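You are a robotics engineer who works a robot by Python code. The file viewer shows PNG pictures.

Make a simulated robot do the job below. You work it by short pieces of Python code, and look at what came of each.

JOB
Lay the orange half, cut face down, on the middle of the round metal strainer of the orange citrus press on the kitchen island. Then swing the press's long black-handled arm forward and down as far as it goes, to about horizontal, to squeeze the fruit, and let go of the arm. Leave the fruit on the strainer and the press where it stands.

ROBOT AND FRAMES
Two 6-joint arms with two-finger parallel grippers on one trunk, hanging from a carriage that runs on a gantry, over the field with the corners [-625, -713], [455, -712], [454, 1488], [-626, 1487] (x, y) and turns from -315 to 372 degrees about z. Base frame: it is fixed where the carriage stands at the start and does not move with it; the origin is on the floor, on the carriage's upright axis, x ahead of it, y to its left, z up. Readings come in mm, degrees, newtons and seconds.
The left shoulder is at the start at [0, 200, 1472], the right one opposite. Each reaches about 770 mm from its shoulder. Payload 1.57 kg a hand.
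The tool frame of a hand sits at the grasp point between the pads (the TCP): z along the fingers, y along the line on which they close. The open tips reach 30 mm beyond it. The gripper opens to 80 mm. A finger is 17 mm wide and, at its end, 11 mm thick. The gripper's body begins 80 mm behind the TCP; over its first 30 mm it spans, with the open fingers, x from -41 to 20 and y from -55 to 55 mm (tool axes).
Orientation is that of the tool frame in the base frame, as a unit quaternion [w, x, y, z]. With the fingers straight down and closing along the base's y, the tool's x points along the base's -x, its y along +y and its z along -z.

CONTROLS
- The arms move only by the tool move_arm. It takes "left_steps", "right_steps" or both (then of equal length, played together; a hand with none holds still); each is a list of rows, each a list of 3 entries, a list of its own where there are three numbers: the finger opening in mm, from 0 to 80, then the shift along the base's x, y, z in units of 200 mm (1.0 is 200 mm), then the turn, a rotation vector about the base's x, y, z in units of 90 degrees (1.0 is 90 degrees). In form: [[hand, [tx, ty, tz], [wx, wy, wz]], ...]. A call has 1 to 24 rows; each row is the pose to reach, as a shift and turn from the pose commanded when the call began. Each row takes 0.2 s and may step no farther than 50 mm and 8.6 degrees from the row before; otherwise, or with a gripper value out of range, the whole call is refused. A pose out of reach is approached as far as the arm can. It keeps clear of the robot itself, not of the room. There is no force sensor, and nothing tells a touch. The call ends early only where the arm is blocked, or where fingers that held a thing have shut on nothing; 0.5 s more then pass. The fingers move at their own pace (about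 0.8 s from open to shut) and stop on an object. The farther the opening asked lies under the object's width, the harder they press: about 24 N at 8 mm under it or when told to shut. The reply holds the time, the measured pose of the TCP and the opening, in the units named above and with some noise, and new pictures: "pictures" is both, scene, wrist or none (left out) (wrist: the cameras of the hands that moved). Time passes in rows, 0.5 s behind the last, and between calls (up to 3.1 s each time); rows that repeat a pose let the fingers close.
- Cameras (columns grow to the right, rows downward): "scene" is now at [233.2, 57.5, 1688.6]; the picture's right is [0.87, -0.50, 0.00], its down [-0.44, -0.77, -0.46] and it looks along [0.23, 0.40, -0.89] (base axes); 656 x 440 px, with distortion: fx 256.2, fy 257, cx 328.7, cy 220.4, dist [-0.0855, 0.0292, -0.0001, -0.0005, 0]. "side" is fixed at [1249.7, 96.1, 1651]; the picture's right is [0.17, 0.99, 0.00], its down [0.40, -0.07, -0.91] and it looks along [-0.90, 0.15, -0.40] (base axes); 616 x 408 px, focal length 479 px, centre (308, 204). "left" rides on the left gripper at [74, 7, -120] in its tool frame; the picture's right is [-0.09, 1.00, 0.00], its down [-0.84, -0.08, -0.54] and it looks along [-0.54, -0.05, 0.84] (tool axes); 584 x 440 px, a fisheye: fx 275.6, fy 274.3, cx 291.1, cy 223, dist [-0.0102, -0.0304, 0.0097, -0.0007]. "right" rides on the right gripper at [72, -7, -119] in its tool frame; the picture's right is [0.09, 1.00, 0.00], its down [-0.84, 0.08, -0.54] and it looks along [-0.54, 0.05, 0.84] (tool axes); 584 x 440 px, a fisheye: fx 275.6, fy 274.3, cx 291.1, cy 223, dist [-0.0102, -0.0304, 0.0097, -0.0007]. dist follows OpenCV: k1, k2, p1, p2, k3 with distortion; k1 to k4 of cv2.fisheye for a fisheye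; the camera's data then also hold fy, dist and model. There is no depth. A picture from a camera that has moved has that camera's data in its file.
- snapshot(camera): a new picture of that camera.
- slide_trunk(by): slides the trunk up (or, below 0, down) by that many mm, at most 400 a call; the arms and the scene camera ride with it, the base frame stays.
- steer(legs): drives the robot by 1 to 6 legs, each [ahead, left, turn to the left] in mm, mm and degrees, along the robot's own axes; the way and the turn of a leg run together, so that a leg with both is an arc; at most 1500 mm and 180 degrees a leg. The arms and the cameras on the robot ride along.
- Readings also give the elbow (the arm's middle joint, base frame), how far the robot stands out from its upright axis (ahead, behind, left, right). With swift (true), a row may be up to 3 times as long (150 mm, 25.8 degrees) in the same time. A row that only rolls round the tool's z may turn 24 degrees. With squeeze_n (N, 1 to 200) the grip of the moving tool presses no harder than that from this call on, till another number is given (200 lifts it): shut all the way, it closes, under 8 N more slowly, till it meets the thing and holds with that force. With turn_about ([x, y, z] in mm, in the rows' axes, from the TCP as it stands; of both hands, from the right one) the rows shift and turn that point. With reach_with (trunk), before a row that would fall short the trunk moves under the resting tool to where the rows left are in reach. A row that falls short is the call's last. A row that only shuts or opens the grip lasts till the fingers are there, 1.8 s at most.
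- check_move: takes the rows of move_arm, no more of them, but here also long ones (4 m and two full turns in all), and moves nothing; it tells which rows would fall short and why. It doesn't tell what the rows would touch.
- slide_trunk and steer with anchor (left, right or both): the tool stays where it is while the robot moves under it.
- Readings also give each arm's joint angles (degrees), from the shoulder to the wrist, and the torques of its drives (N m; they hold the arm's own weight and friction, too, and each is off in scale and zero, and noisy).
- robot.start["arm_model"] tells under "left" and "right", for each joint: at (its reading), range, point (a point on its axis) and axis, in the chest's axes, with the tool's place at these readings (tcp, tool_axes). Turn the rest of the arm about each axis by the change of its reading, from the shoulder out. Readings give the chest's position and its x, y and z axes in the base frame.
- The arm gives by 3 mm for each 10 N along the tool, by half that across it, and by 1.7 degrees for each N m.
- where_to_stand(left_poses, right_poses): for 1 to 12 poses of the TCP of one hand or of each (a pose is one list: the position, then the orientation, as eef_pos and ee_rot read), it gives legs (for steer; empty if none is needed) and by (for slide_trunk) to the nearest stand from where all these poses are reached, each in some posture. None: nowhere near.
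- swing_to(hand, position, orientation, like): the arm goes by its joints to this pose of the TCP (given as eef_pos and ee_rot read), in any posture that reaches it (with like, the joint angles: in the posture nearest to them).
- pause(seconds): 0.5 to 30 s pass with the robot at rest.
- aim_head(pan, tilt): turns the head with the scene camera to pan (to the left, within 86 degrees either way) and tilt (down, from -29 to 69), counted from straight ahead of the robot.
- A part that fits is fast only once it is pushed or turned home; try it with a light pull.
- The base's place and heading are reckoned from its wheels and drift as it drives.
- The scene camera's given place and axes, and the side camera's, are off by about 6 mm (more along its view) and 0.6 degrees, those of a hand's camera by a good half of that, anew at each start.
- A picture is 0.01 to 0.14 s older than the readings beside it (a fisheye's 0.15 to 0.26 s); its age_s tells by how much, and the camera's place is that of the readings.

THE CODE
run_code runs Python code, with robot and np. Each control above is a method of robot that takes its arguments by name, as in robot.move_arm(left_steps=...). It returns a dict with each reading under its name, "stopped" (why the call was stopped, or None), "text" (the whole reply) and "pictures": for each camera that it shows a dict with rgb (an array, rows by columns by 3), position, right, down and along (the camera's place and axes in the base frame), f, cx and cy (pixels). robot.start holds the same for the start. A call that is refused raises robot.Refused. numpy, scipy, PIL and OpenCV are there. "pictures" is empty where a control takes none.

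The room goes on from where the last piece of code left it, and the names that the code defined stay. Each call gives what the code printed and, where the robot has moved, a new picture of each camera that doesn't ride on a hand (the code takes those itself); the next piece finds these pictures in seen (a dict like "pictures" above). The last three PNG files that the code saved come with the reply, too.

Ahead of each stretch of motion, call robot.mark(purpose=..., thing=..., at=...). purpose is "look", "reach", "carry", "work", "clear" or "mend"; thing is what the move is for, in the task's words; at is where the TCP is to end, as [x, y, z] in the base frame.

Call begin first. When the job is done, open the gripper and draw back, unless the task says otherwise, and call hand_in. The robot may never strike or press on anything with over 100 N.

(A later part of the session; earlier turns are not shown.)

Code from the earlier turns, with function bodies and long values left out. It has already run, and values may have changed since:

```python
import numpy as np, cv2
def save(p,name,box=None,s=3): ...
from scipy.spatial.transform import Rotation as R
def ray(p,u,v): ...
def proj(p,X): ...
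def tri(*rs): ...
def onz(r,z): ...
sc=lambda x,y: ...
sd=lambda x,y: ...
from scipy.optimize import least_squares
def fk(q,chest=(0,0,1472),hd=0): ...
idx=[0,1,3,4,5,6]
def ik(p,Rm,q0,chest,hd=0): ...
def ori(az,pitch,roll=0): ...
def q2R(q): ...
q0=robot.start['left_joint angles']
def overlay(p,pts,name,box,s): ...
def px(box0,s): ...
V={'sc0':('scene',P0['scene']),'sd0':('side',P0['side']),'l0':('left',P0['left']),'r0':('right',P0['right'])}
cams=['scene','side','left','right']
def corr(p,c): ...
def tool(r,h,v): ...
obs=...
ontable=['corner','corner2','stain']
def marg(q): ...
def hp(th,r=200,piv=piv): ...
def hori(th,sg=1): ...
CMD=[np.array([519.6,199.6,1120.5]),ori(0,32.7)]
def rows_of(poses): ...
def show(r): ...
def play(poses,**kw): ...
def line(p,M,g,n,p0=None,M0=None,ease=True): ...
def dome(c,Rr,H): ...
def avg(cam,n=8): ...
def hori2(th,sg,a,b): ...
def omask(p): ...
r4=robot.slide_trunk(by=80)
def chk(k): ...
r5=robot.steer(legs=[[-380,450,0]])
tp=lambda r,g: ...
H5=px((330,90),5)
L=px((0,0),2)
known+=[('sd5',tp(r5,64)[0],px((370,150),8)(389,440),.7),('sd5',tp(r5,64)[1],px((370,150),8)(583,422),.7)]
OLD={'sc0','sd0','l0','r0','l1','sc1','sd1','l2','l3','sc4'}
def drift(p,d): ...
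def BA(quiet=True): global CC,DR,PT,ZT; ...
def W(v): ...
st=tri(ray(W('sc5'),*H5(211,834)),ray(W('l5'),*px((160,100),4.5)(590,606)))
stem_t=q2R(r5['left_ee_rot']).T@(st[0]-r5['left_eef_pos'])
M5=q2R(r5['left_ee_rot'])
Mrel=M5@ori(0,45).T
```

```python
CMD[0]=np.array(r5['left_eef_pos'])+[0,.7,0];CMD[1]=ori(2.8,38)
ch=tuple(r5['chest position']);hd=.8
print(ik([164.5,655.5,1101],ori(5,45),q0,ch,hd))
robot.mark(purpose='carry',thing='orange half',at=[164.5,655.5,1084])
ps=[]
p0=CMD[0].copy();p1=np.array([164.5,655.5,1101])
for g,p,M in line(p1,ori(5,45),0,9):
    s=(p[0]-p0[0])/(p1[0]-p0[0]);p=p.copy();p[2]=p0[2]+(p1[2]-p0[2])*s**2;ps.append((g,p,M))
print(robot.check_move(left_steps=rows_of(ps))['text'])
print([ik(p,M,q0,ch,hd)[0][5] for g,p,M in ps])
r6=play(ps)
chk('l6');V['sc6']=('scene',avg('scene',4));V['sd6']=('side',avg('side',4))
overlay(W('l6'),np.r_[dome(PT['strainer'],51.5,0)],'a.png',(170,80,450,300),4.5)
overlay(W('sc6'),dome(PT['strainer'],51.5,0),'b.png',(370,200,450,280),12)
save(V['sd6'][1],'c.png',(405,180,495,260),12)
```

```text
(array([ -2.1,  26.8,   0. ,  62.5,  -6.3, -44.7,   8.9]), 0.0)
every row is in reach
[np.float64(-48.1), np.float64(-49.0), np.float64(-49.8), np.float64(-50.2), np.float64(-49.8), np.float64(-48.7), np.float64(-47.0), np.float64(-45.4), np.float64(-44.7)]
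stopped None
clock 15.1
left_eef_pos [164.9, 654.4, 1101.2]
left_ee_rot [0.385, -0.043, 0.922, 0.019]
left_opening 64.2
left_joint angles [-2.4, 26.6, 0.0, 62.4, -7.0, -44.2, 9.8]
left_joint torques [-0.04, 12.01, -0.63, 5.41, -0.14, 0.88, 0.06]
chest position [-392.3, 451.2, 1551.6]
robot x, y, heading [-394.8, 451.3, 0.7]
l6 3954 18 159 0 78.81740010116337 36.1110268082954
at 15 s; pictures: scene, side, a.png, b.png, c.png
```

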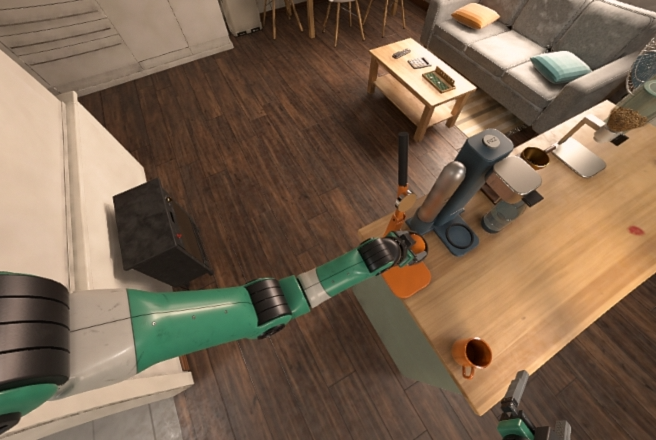

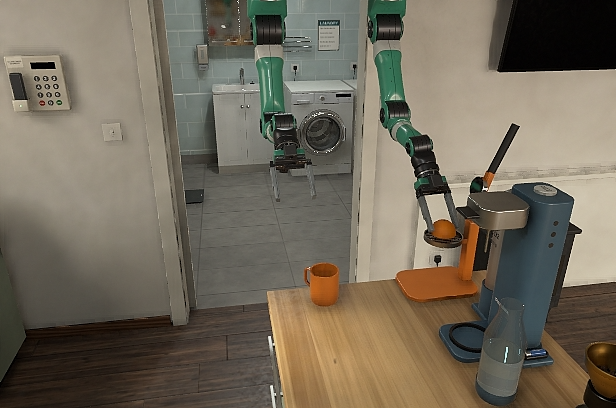

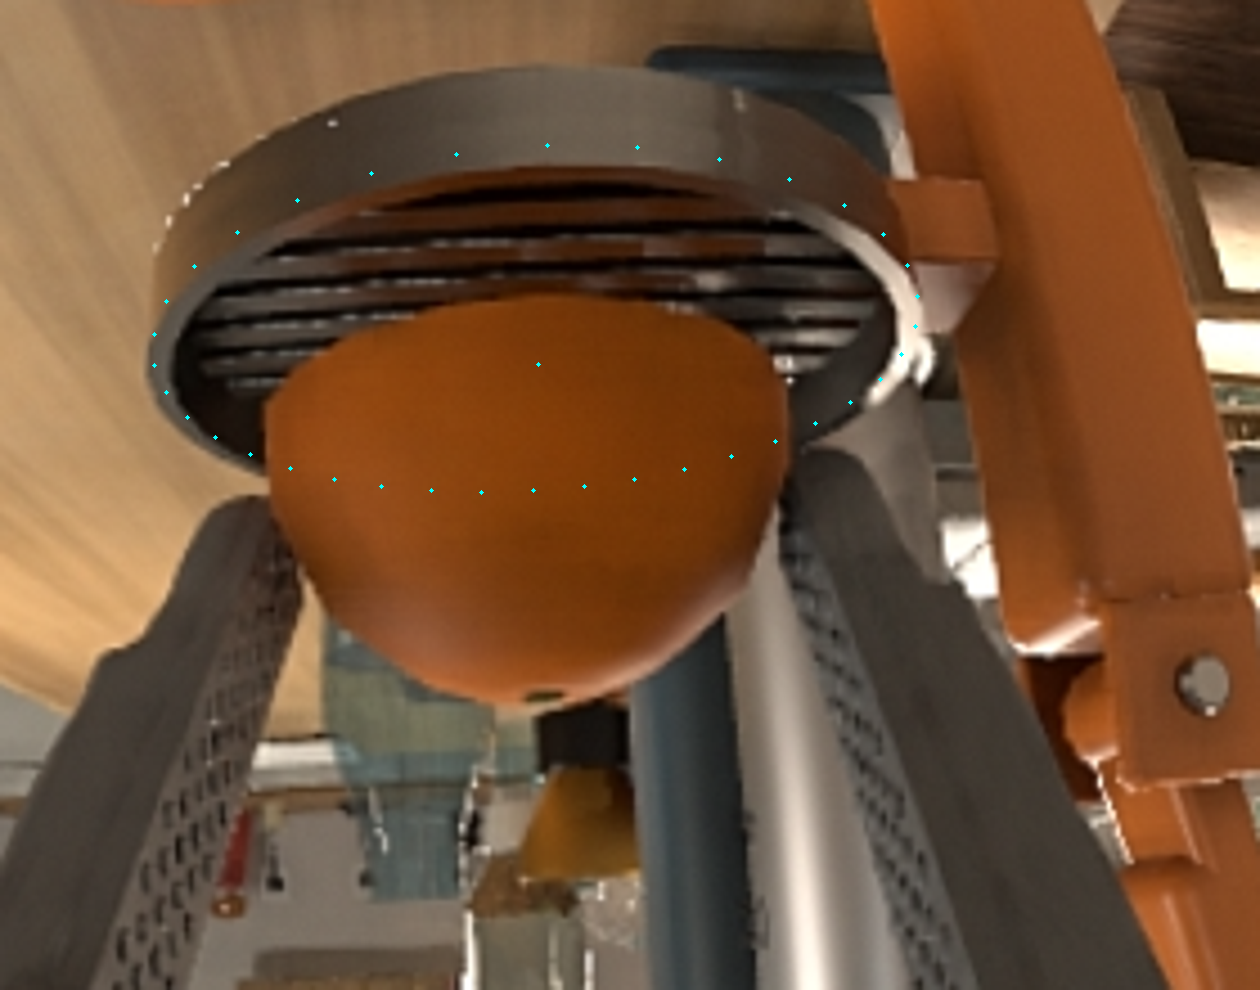

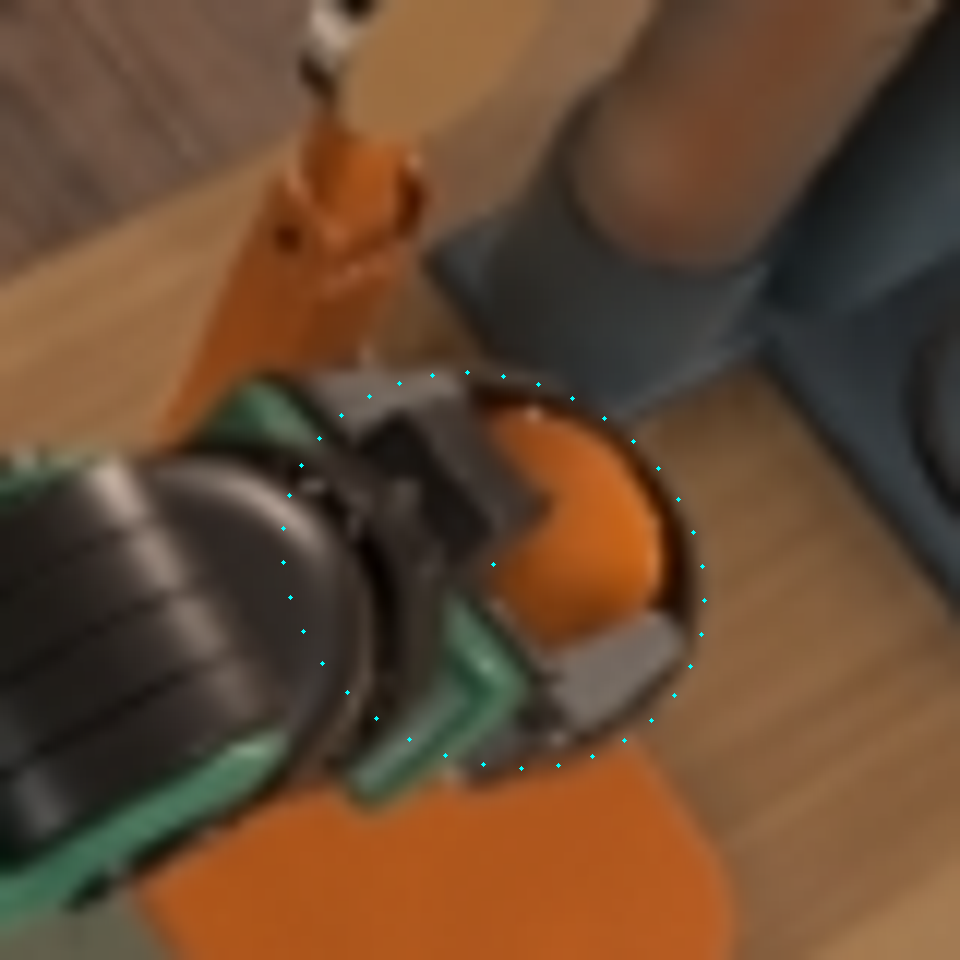

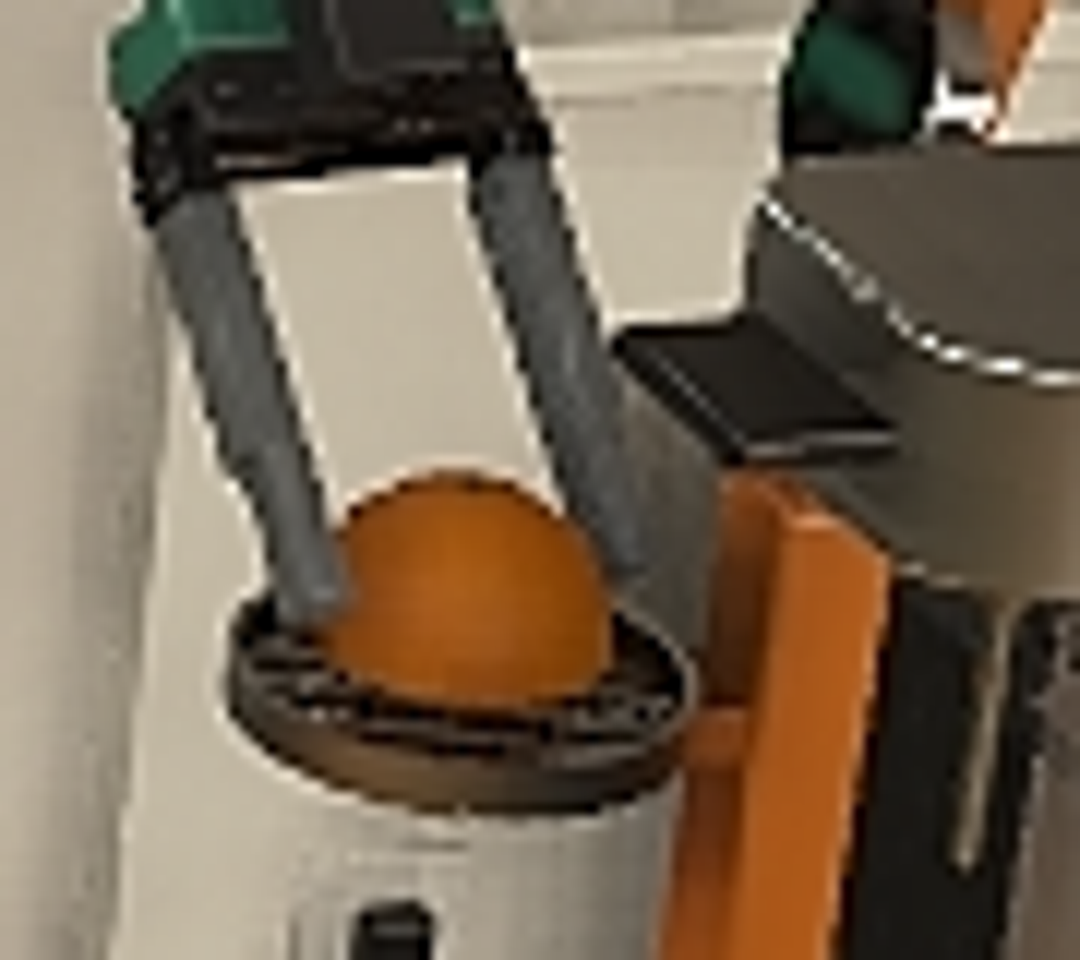

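```python
a=px((170,80),4.5)
obs['pin']=[('l6',a(1206,682)),('sc6',px((370,200),12)(287,236))]
print('pin',tri(*[ray(W(v),*uv) for v,uv in obs['pin']]))
rim=[(147,355),(165,405),(215,447),(255,471),(550,166),(450,175),(350,200),(680,173),(780,198),(860,235),(905,275),(925,320),(880,400)]
def f(x):
    r=[np.hypot(*(onz2(ray(W('l6'),*a(*uv)),x[2])-x[:3])[:2])-x[3] for uv in rim]
    for v,uv in obs['strainer']: r+=list((proj(W(v),x[:3])[0]-uv)*1.5)
    return r+[(x[3]-51.7)*1.5]
onz2=lambda r,z:r[0]+r[1]*(z-r[0][2])/r[1][2]
s=least_squares(f,[181,657,1060,52]);print(s.x.round(1),np.round(s.fun,1));SC=s.x
def oncyl(r,c,Rr,far):
    o,d=r;oo=o[:2]-c[:2];A_=d[:2]@d[:2];B_=oo@d[:2];D_=B_**2-A_*(oo@oo-Rr**2);t=(-B_+(1 if far else -1)*np.sqrt(max(D_,0)))/A_;return (o+t*d).round(1)
print('wall bottom',oncyl(ray(W('l6'),*a(550,66)),SC,SC[3],False))
for uv in[(228,388),(250,403),(830,358),(800,378),(855,330)]: print('bar end',oncyl(ray(W('l6'),*a(*uv)),SC,SC[3]-3,True))
print('fruit top',tool(r6,'left',stem_t))
```

```text
pin (array([ 163.6,  738.2, 1111.1]), [0.5, 0.5])
[ 182.1  657.8 1060.3   51.7] [ 0.8 -0.2 -1.   0.2 -0.   0.2  0.1 -0.2 -0.6 -0.5 -0.1  0.6  0.7 -0.5 -0.9  0.4 -0.6  0.9 -0.7 -0.1]
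wall bottom [ 130.5  658.8 1047.2]
bar end [ 197.2  611.6 1050.9]
bar end [ 203.   613.8 1051.2]
bar end [ 198.2  703.8 1050.9]
bar end [ 205.5  700.5 1050.9]
bar end [ 190.   705.8 1050.1]
fruit top [ 181.19841671  656.52385126 1104.46050128]
at 15 s; pictures: none, as the robot has not moved
```

```python
PL=CMD[0]+[.8,1.2,-17.5];MP=CMD[1]
robot.mark(purpose='carry',thing='orange half',at=PL.tolist())
r7=play(line(PL,MP,0,4)+[(74,PL,MP)])
chk('l7');V['sd7']=('side',avg('side',2))
overlay(W('l7'),dome((SC[0],SC[1],1051),35,36),'a.png',(170,80,450,300),4.5)
save(V['sd7'][1],'c.png',(405,180,495,260),12)
```

```text
stopped None
clock 16.3
left_eef_pos [164.3, 657.3, 1083.3]
left_ee_rot [0.381, -0.04, 0.923, 0.02]
left_opening 70.4
left_joint angles [-2.2, 27.8, 0.0, 56.5, -7.5, -39.8, 10.1]
left_joint torques [-0.99, 10.02, -0.6, 4.7, 0.17, 0.37, 0.07]
chest position [-392.2, 451.4, 1551.6]
robot x, y, heading [-394.8, 451.4, 0.7]
l7 2819 16 159 16 72.0940049663001 41.26214969847464
at 16 s; pictures: scene, side, a.png, c.png
```

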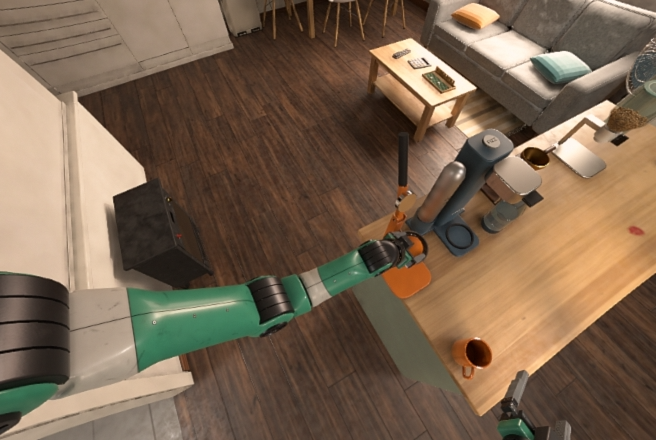

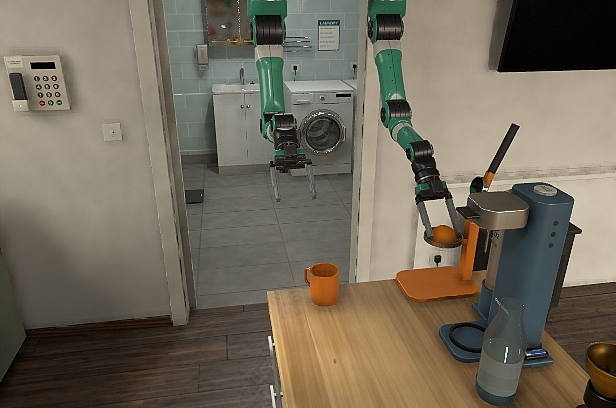

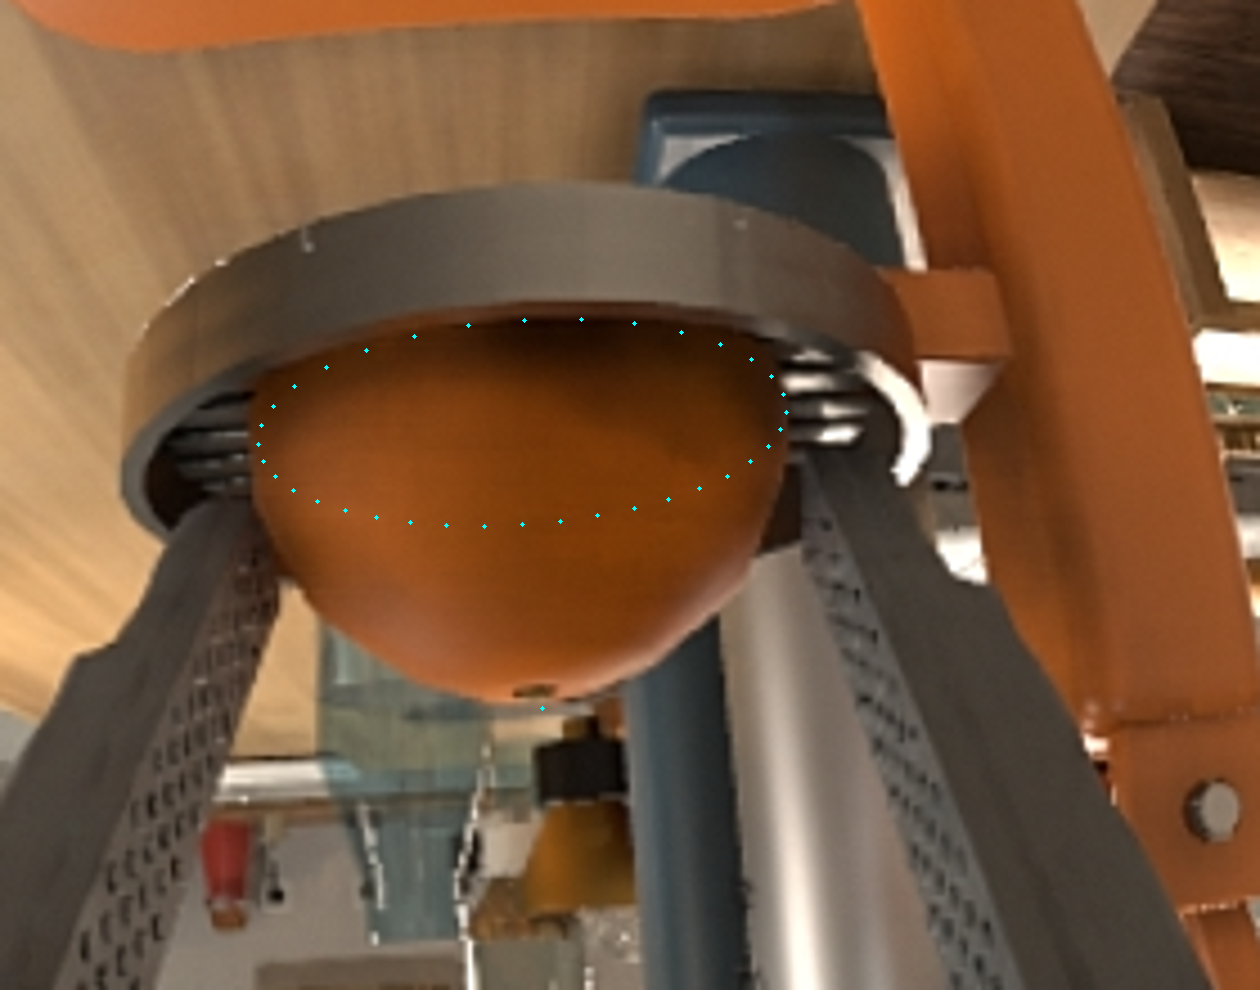

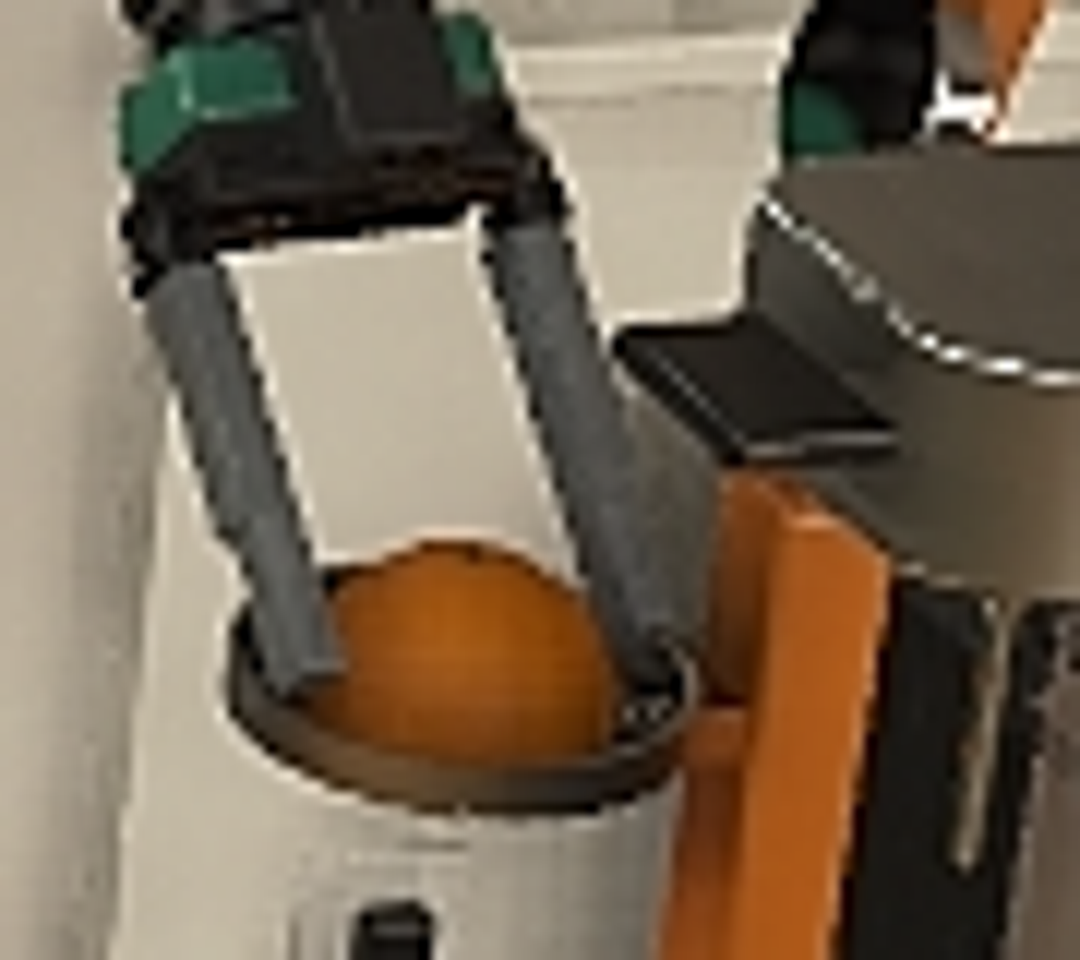

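```python
from scipy.interpolate import CubicSpline, PchipInterpolator
obs['pin'].append(('l7',px((170,80),4.5)(1217,809)))
print(tri(*[ray(W(v),*uv) for v,uv in obs['pin']]))
print('base front',onz(ray(W('l5'),*L(352,138)),910),onz(ray(W('l5'),*L(385,203)),910),'back',onz(ray(W('l5'),*L(699,105)),910))
print('base side',onz(ray(W('l5'),*L(420,86)),910),onz(ray(W('l5'),*L(640,65)),910),onz(ray(W('l5'),*L(450,219)),910),onz(ray(W('l5'),*L(630,202)),910))
PIV=np.array([181.,738.2,1111]);TH0=69.
def hn(th): t=np.radians(th);return np.array([0,np.cos(t),np.sin(t)]),np.array([0,-np.sin(t),np.cos(t)])
def HP(th,r=195,off=16.2): h,n=hn(th);return PIV+r*h+off*n
ch=tuple(r7['chest position'])
for A_ in(16,20,24):
    q=[30,20,0,70,90,-45,-60];print('cone',A_,'pre',ik(HP(TH0)-80*hori2(TH0,-1,A_,0)[:,2],hori2(TH0,-1,A_,0),q,ch,hd))
    for th in(69,90,110,130,150,165,175,182,190):
        q,e=ik(HP(th),hori2(th,-1,A_,0),q,ch,hd);print('  ',th,HP(th).round(),q,e)
```

```text
(array([ 164. ,  738.7, 1110.2]), [1.1, 0.3, 0.9])
base front [139.8 549.8 910. ] [221.7 544.4 910. ] back [141.2 754.7 910. ]
base side [106.6 601.2 910. ] [106.5 717.2 910. ] [259.9 584.6 910. ] [258.  722.1 910. ]
cone 16 pre (array([ 37.1,  17.1,   0. ,  80.2,  91.6, -52.6, -64.9]), 0.0)
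   69 [ 181.  793. 1299.] [ 28.2  28.8   0.   63.   96.2 -44.1 -72.9] 0.0
   90 [ 181.  722. 1306.] [ 19.5  22.5   0.   80.7  72.7 -38.3 -68.3] 0.0
   110 [ 181.  656. 1289.] [  9.2  19.    0.   87.3  50.9 -33.  -67.7] 0.0
   130 [ 181.  600. 1250.] [ -1.3  17.5   0.   84.7  28.3 -25.3 -67. ] 0.0
   150 [ 181.  561. 1194.] [-10.1  18.7   0.   72.9  -4.1 -15.4 -54.8] 0.0
   165 [ 181.  546. 1146.] [-14.7  22.5   0.   56.3 -65.1 -10.3  -7.1] 0.0
   175 [ 181.  543. 1112.] [ -16.8   28.5    0.    37.  -119.3  -16.1   39.6] 0.0
   182 [ 181.  544. 1088.] [ -17.6   37.     0.    14.4 -141.1  -26.7   57.2] 7.4
   190 [ 181.  549. 1061.] [ -17.7   35.5    0.    14.4 -138.4  -27.8   47.7] 26.8
cone 20 pre (array([ 38.8,  20.8,   0. ,  72.8,  96.1, -58.2, -70.4]), 0.0)
   69 [ 181.  793. 1299.] [ 29.6  32.    0.   56.2 100.8 -49.8 -78.6] 0.0
   90 [ 181.  722. 1306.] [ 21.3  24.6   0.   77.3  77.1 -43.4 -72.5] 0.0
   110 [ 181.  656. 1289.] [ 11.2  20.6   0.   86.   55.1 -38.4 -71.2] 0.0
   130 [ 181.  600. 1250.] [  0.5  18.6   0.   85.3  32.9 -31.4 -71. ] 0.0
   150 [ 181.  561. 1194.] [ -8.8  19.2   0.   75.1   6.  -21.7 -64.7] 0.0
   165 [ 181.  546. 1146.] [-14.   22.3   0.   60.2 -32.  -14.  -40.3] 0.0
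   175 [ 181.  543. 1112.] [-16.4  27.    0.   44.  -83.8 -13.    3.8] 0.0
   182 [ 181.  544. 1088.] [ -17.6   38.2    0.    14.4 -133.8  -23.    50.3] 0.5
   190 [ 181.  549. 1061.] [ -17.9   36.7    0.    14.4 -130.3  -24.9   40.1] 20.4
cone 24 pre (array([ 40.1,  25.1,   0. ,  63.9,  99.8, -63.9, -75.8]), 0.0)
   69 [ 181.  793. 1299.] [ 30.7  35.9   0.   47.6 104.7 -56.  -84.4] 0.0
   90 [ 181.  722. 1306.] [ 22.9  27.    0.   73.3  80.8 -48.5 -76.2] 0.0
   110 [ 181.  656. 1289.] [ 13.   22.5   0.   84.2  58.5 -43.8 -73.9] 0.0
   130 [ 181.  600. 1250.] [  2.2  20.1   0.   85.3  36.3 -37.4 -73.7] 0.0
   150 [ 181.  561. 1194.] [ -7.6  20.1   0.   76.7  11.5 -28.1 -70. ] 0.0
   165 [ 181.  546. 1146.] [-13.2  22.6   0.   63.1 -16.1 -19.7 -56.1] 0.0
   175 [ 181.  543. 1112.] [-16.   26.5   0.   48.7 -51.4 -15.2 -28.8] 0.0
   182 [ 181.  544. 1088.] [-17.4  32.5   0.   31.  -95.1 -16.   10.4] 0.0
   190 [ 181.  549. 1061.] [ -18.1   38.1    0.    14.4 -119.9  -22.3   30.3] 15.0
at 16 s; pictures: none, as the robot has not moved
```

```python
A_=16
ch2=(ch[0],ch[1],ch[2]-65)
q=[30,20,0,70,90,-45,-60];MH=hori2(TH0,-1,A_,0);PRE=HP(TH0)-75*MH[:,2]
print('pre',PRE.round(),ik(PRE,MH,q,ch,hd),ik(PRE,MH,q,ch2,hd))
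for th in(69,90,110,130,150,165,175,182,190):
    q,e=ik(HP(th),hori2(th,-1,A_,0),q,ch2,hd);print('  ',th,HP(th).round(),q,e)
wp=np.array([CMD[0],CMD[0]+[-9,-.8,13],CMD[0]+[-55,-3,48],[85,690,1185],[88,775,1260],PRE]);tt=np.array([0,2,5,8,12,17.])
sp=CubicSpline(tt,wp,bc_type='clamped');rv=R.from_matrix(MH@CMD[1].T).as_rotvec();print(np.degrees(np.linalg.norm(rv)))
M1=ori(3,35)
rk=np.array([[0,0,0],R.from_matrix(ori(5,43.5)@CMD[1].T).as_rotvec(),R.from_matrix(M1@CMD[1].T).as_rotvec(),rv*.28+[0,-.1,0],rv*.7+[0,-.06,0],rv])
sr=CubicSpline(tt,rk,bc_type='clamped')
ps=[];q=r7['left_joint angles'];prev=(0,CMD[0],CMD[1])
for i in range(1,18):
    M=R.from_rotvec(sr(i)).as_matrix()@CMD[1];p=sp(i);g=74 if i<8 else 60
    q,e=ik(p,M,q,ch,hd);tips=np.array([p+M@[x,s*48,30] for s in(-1,1) for x in(-8.5,8.5)])
    print(i,p.round(),q,e,'tip xmax',tips[:,0].max().round(),'ymax',tips[:,1].max().round(),'zmin',tips[:,2].min().round(),'step',np.linalg.norm(p-prev[1]).round(),np.degrees(R.from_matrix(M@prev[2].T).magnitude()).round(1))
    prev=(g,p,M);ps.append(prev)
print(robot.check_move(left_steps=rows_of(ps))['text'])
```

```text
pre [ 109.  812. 1291.] (array([ 36.5,  17.7,   0. ,  79.4,  91.7, -51.9, -65.1]), 0.0) (array([ 36.5,  19.2,   0. ,  92.9,  80.1, -53.1, -46.2]), 0.0)
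   69 [ 181.  793. 1299.] [ 28.2  29.2   0.   78.1  80.3 -44.6 -50.8] 0.0
   90 [ 181.  722. 1306.] [ 19.5  25.3   0.   92.2  57.8 -44.4 -48.6] 0.0
   110 [ 181.  656. 1289.] [  9.2  22.3   0.   98.3  38.  -43.3 -51.5] 0.0
   130 [ 181.  600. 1250.] [ -1.3  20.    0.   96.9  18.9 -38.8 -55.9] 0.0
   150 [ 181.  561. 1194.] [-10.1  18.9   0.   88.2  -2.1 -30.9 -56.9] 0.0
   165 [ 181.  546. 1146.] [-14.7  19.6   0.   76.8 -23.6 -23.9 -50. ] 0.0
   175 [ 181.  543. 1112.] [-16.8  21.2   0.   66.6 -45.5 -19.8 -37. ] 0.0
   182 [ 181.  544. 1088.] [-17.7  23.    0.   57.6 -66.8 -18.3 -21.4] 0.0
   190 [ 181.  549. 1061.] [-18.2  26.7   0.   44.2 -96.8 -19.6   2.6] 0.0
55.1232828390665
1 [ 163.  657. 1088.] [ -2.   27.    0.   58.7  -6.8 -40.7   9.6] 0.0 tip xmax 195.0 ymax 707.0 zmin 1060.0 step 4.0 0.3
2 [ 156.  656. 1096.] [ -2.2  24.1   0.   64.9  -6.8 -42.9   9.4] 0.0 tip xmax 188.0 ymax 706.0 zmin 1070.0 step 11.0 1.2
3 [ 143.  654. 1107.] [ -2.6  19.6   0.   73.1  -7.1 -44.2   9. ] 0.0 tip xmax 175.0 ymax 704.0 zmin 1080.0 step 17.0 2.4
4 [ 126.  652. 1118.] [ -2.8  14.4   0.   81.4  -7.  -44.3   8.1] 0.0 tip xmax 158.0 ymax 702.0 zmin 1092.0 step 20.0 3.1
5 [ 110.  654. 1132.] [ -2.    9.7   0.   88.9  -5.  -43.7   6.1] 0.0 tip xmax 142.0 ymax 703.0 zmin 1107.0 step 21.0 3.3
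6 [  98.  661. 1147.] [  0.3   6.2   0.   95.1  -0.1 -43.4   2.4] 0.0 tip xmax 130.0 ymax 710.0 zmin 1123.0 step 21.0 3.4
7 [  90.  673. 1165.] [  4.2   3.8   0.  100.    7.6 -43.5  -3.2] 0.0 tip xmax 122.0 ymax 721.0 zmin 1139.0 step 23.0 4.0
8 [  85.  690. 1185.] [  9.5   2.6   0.  103.3  17.8 -43.8 -10.5] 0.0 tip xmax 116.0 ymax 737.0 zmin 1158.0 step 26.0 4.6
9 [  83.  711. 1205.] [ 15.7   2.4   0.  104.7  29.9 -44.2 -19.6] 0.0 tip xmax 115.0 ymax 757.0 zmin 1178.0 step 29.0 5.1
10 [  82.  733. 1225.] [ 21.9   3.4   0.  104.   42.9 -45.1 -29.4] 0.0 tip xmax 117.0 ymax 778.0 zmin 1198.0 step 30.0 5.4
11 [  84.  756. 1244.] [ 27.3   5.5   0.  101.3  55.1 -46.6 -38.4] 0.0 tip xmax 120.0 ymax 799.0 zmin 1218.0 step 29.0 5.5
12 [  88.  775. 1260.] [ 31.4   8.1   0.   97.1  65.9 -48.1 -46.2] 0.0 tip xmax 126.0 ymax 817.0 zmin 1235.0 step 25.0 5.2
13 [  93.  790. 1272.] [ 34.   11.    0.   92.3  74.8 -49.3 -52.6] 0.0 tip xmax 132.0 ymax 831.0 zmin 1249.0 step 20.0 4.6
14 [  99.  801. 1281.] [ 35.5  13.6   0.   87.6  81.8 -50.4 -57.7] 0.0 tip xmax 139.0 ymax 841.0 zmin 1258.0 step 15.0 3.8
15 [ 104.  807. 1287.] [ 36.2  15.8   0.   83.4  87.1 -51.2 -61.6] 0.0 tip xmax 145.0 ymax 847.0 zmin 1265.0 step 10.0 2.9
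16 [ 107.  811. 1290.] [ 36.4  17.2   0.   80.5  90.5 -51.8 -64.2] 0.0 tip xmax 149.0 ymax 850.0 zmin 1269.0 step 6.0 1.8
17 [ 109.  812. 1291.] [ 36.5  17.7   0.   79.4  91.7 -51.9 -65.1] 0.0 tip xmax 151.0 ymax 851.0 zmin 1270.0 step 2.0 0.6
every row is in reach
at 16 s; pictures: scene, side
```

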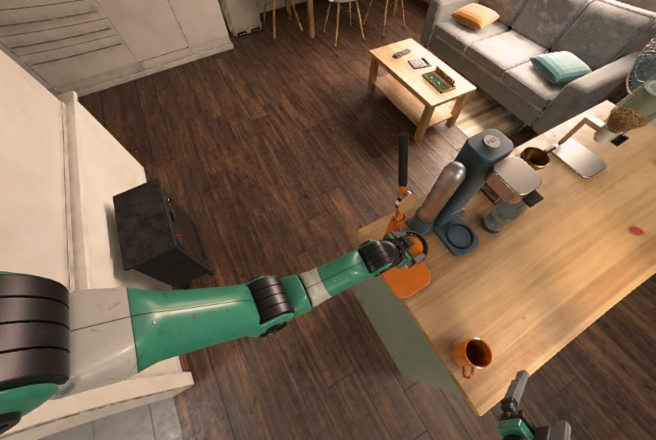

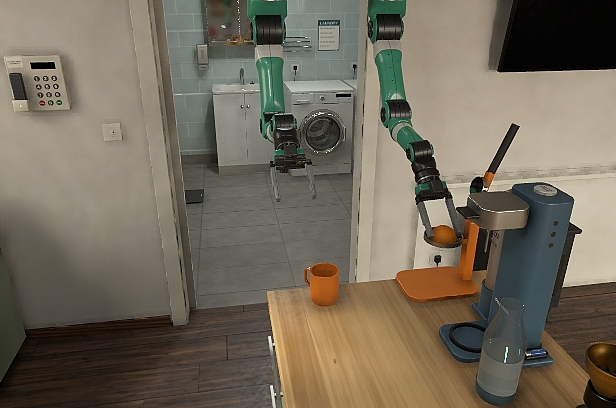

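```python
robot.mark(purpose='reach',thing="press's black-handled arm",at=HP(TH0).round().tolist())
r8=play(ps)
if r8['stopped'] is None:
    r9=robot.slide_trunk(by=-65,anchor='left');show(r9)
V['l9']=('left',robot.snapshot(camera='left')['pictures']['left']);V['sc9']=('scene',avg('scene',3))
ax=np.array([HP(TH0,r) for r in np.arange(125,261,10)])
overlay(W('l9'),np.r_[ax,[[164,738.2,1111]]],'a.png',(0,0,584,440),2.2)
overlay(W('sc9'),np.r_[ax,dome(SC[:3],51.7,26)],'b.png',(370,90,470,270),7)
```

```text
stopped None
clock 20.1
left_eef_pos [107.4, 811.9, 1292.2]
left_ee_rot [0.704, -0.033, 0.672, -0.225]
left_opening 58.9
left_joint angles [36.7, 17.6, 0.0, 79.9, 91.1, -52.2, -64.2]
left_joint torques [-0.14, 9.91, -0.53, 4.98, 0.81, 0.03, 0.04]
chest position [-392.2, 451.3, 1551.6]
robot x, y, heading [-394.8, 451.3, 0.7]
stopped None
clock 21.7
left_eef_pos [107.6, 811.9, 1292.3]
left_ee_rot [0.704, -0.034, 0.673, -0.225]
left_opening 58.9
left_joint angles [36.7, 19.1, 0.0, 93.3, 79.5, -53.4, -45.3]
left_joint torques [0.15, 10.07, -0.54, 4.92, 0.75, 0.39, 0.03]
chest position [-392.7, 451.9, 1486.3]
robot x, y, heading [-394.8, 451.3, 0.7]
at 22 s; pictures: scene, side, a.png, b.png
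```

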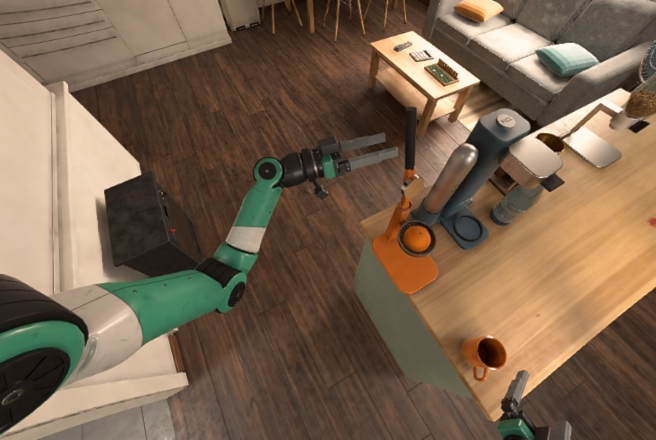

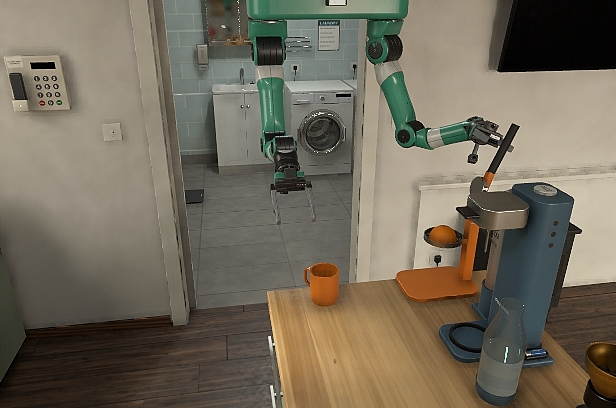

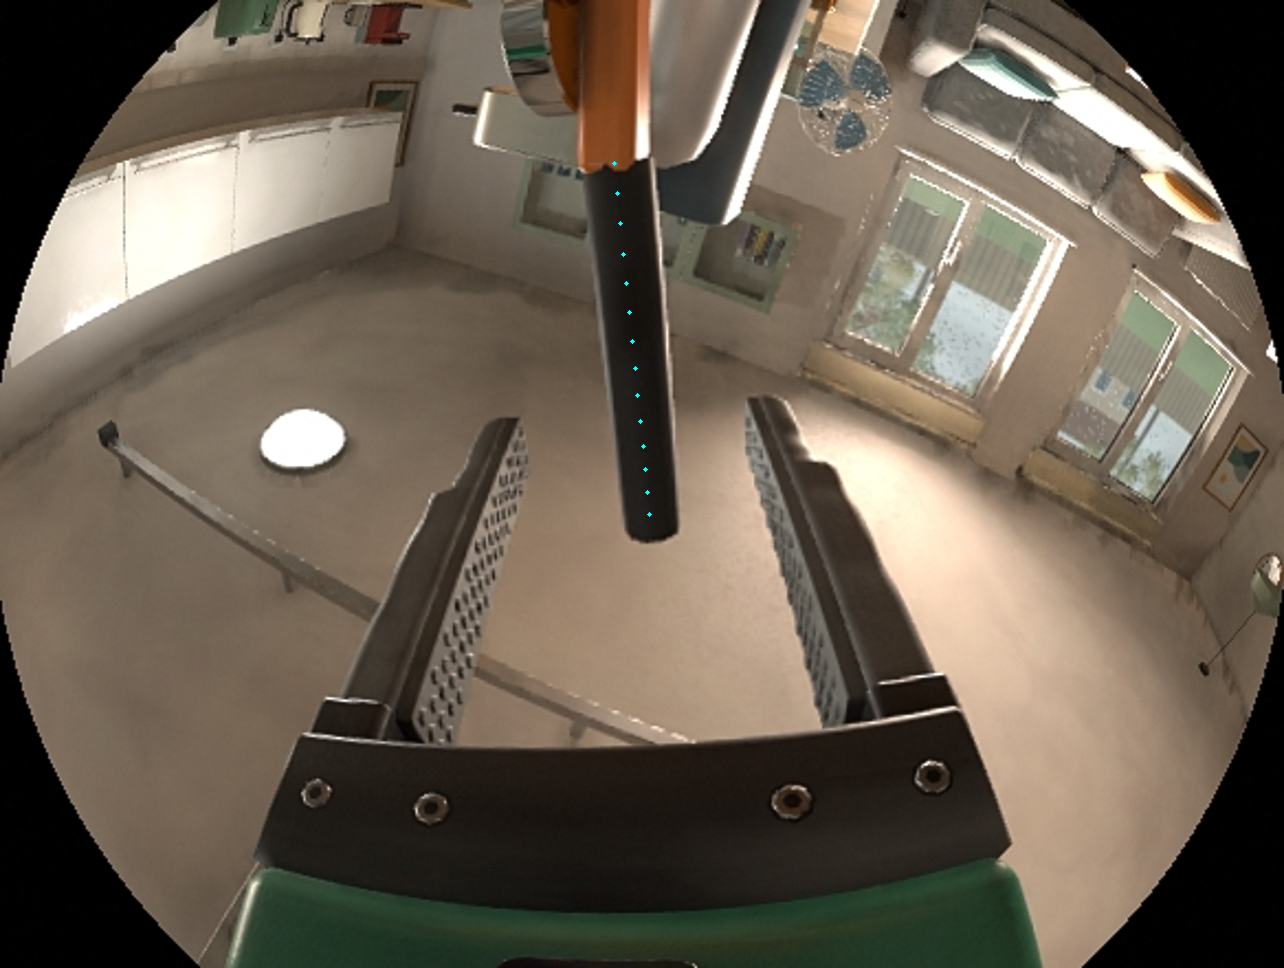

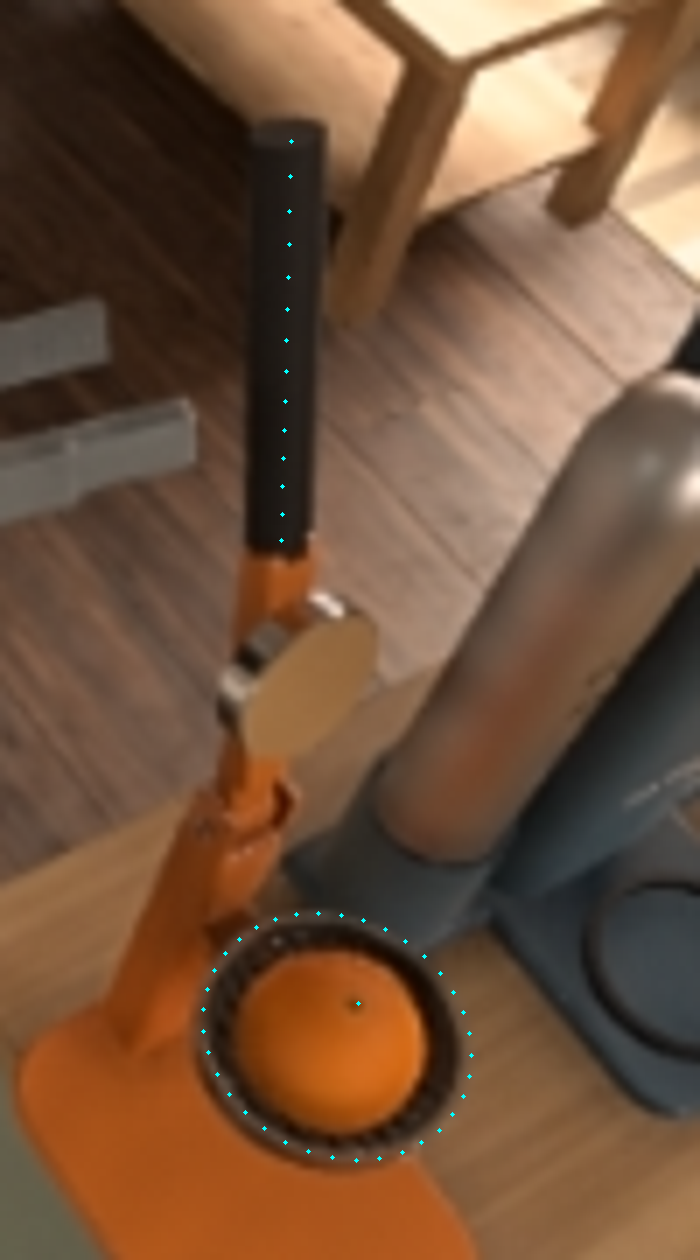

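```python
ch=tuple(r9['chest position'])
CMD[0]=(CMD[0]+np.array(r9['left_eef_pos']))/2
robot.mark(purpose='reach',thing="press's black-handled arm",at=HP(TH0).round().tolist())
r10=play(line(HP(TH0),MH,60,5)+[(0,HP(TH0),MH)],squeeze_n=200)
print('cmd',HP(TH0))
def force(r):
    q=r['left_joint angles'];p,M,pts,axs=fk(q,tuple(r['chest position']),hd)
    J=np.array([np.cross(axs[i],(p-pts[i])/1000) for i in idx]);return J
V['l10']=('left',robot.snapshot(camera='left')['pictures']['left'])
overlay(W('l10'),ax,'a.png',(0,0,584,440),2)
```

```text
stopped None
clock 23.8
left_eef_pos [181.8, 792.4, 1298.6]
left_ee_rot [0.705, -0.031, 0.672, -0.225]
left_opening 21.9
left_joint angles [28.2, 29.4, 0.0, 77.8, 80.1, -44.6, -50.5]
left_joint torques [-1.04, 11.98, -0.55, 6.01, 0.89, -0.04, 0.14]
chest position [-392.7, 452.1, 1486.3]
robot x, y, heading [-394.7, 451.4, 0.7]
cmd [ 181.          792.95774725 1298.85374395]
at 24 s; pictures: scene, side, a.png
```

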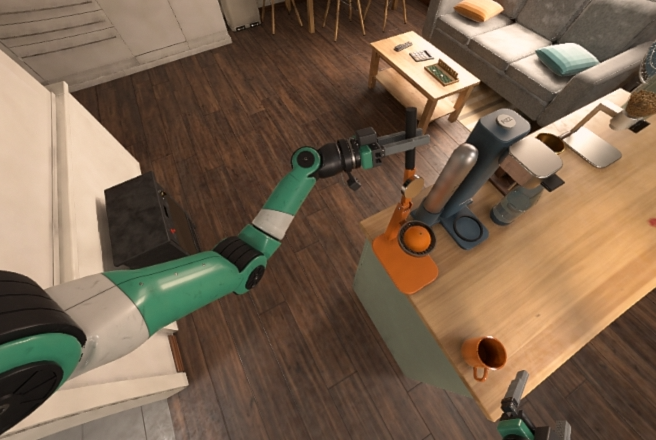

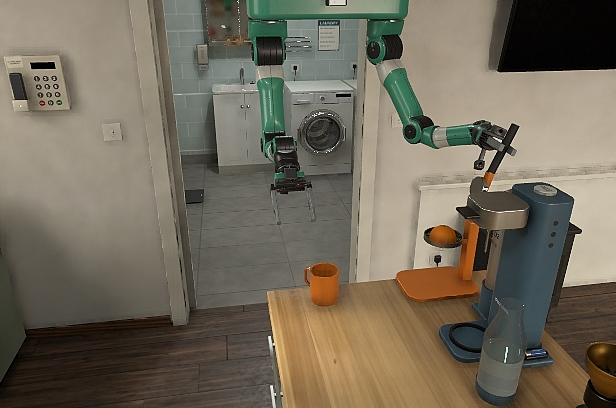

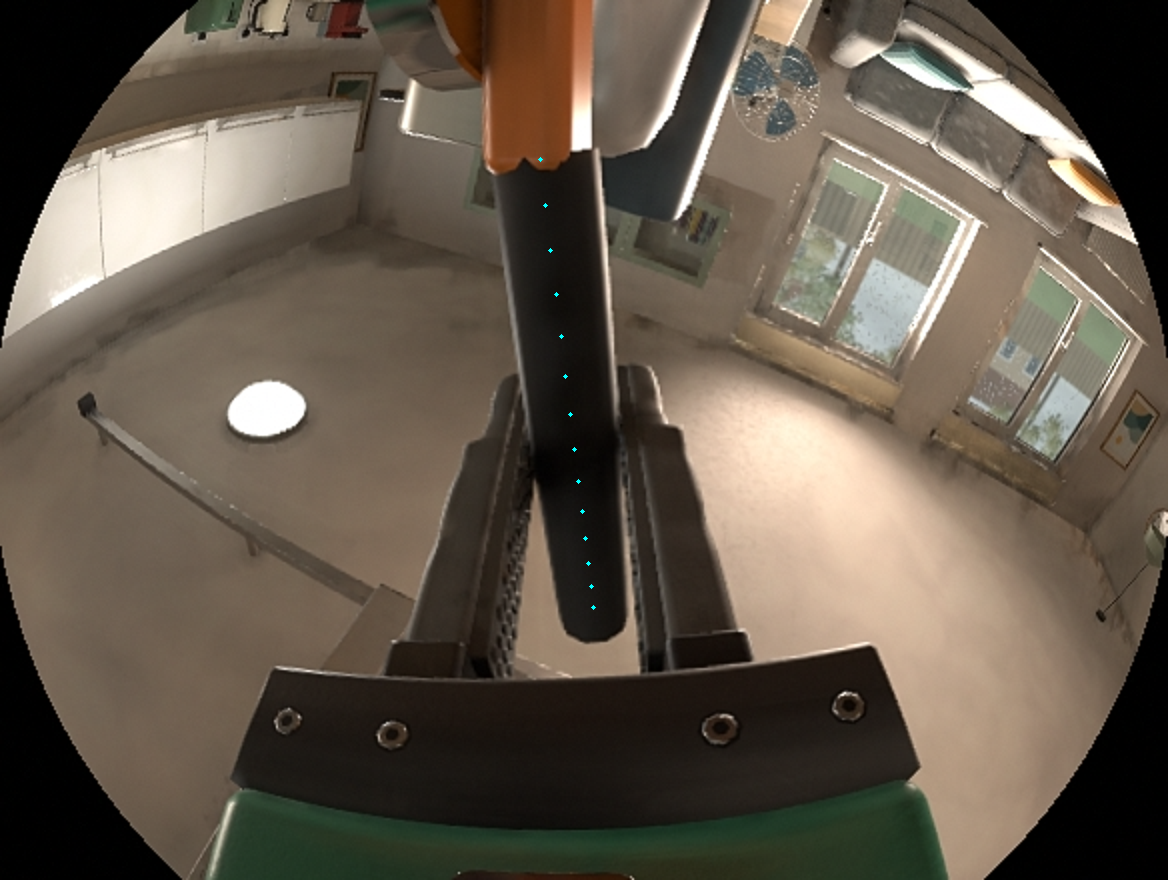

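```python
def arc(t0,t1,n):
    out=[]
    for i in range(1,n+1):
        t=i/n;th=t0+(t1-t0)*t*t*(3-2*t);out.append((0,HP(th),hori2(th,-1,A_,0)))
    return out
def ang(r):
    d=np.array(r['left_eef_pos'])-PIV;return round(np.degrees(np.arctan2(d[2],d[1]))%360-np.degrees(np.arctan2(16.2,195)),1),round(np.hypot(d[1],d[2]),1)
ps=arc(TH0,167,20)
c=robot.check_move(left_steps=rows_of(ps))['text'];print(c)
if 'every row' in c:
    robot.mark(purpose='work',thing="press's black-handled arm",at=HP(180).round().tolist())
    r11=play(ps);print('cmd',CMD[0],ang(r11))
    V['l11']=('left',robot.snapshot(camera='left')['pictures']['left'])
    overlay(W('l11'),np.r_[[HP(167,r) for r in np.arange(125,261,10)],[[164,738.2,1111]],dome(SC[:3],51.7,26)],'a.png',(0,0,584,440),2.2)
    save(avg('side',2),'b.png',(350,170,510,310),7)
```

```text
every row is in reach
stopped None
clock 28.4
left_eef_pos [181.6, 542.8, 1139.9]
left_ee_rot [0.49, 0.509, 0.608, 0.362]
left_opening 21.9
left_joint angles [-15.5, 19.9, 0.0, 74.4, -29.5, -22.3, -45.9]
left_joint torques [0.26, 7.96, -0.63, 4.09, -0.33, 0.18, -0.06]
chest position [-392.2, 451.9, 1486.3]
robot x, y, heading [-394.7, 451.4, 0.7]
cmd [ 181.          544.55363029 1139.08066055] (np.float64(166.8), np.float64(197.5))
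at 28 s; pictures: scene, side, a.png, b.png
```

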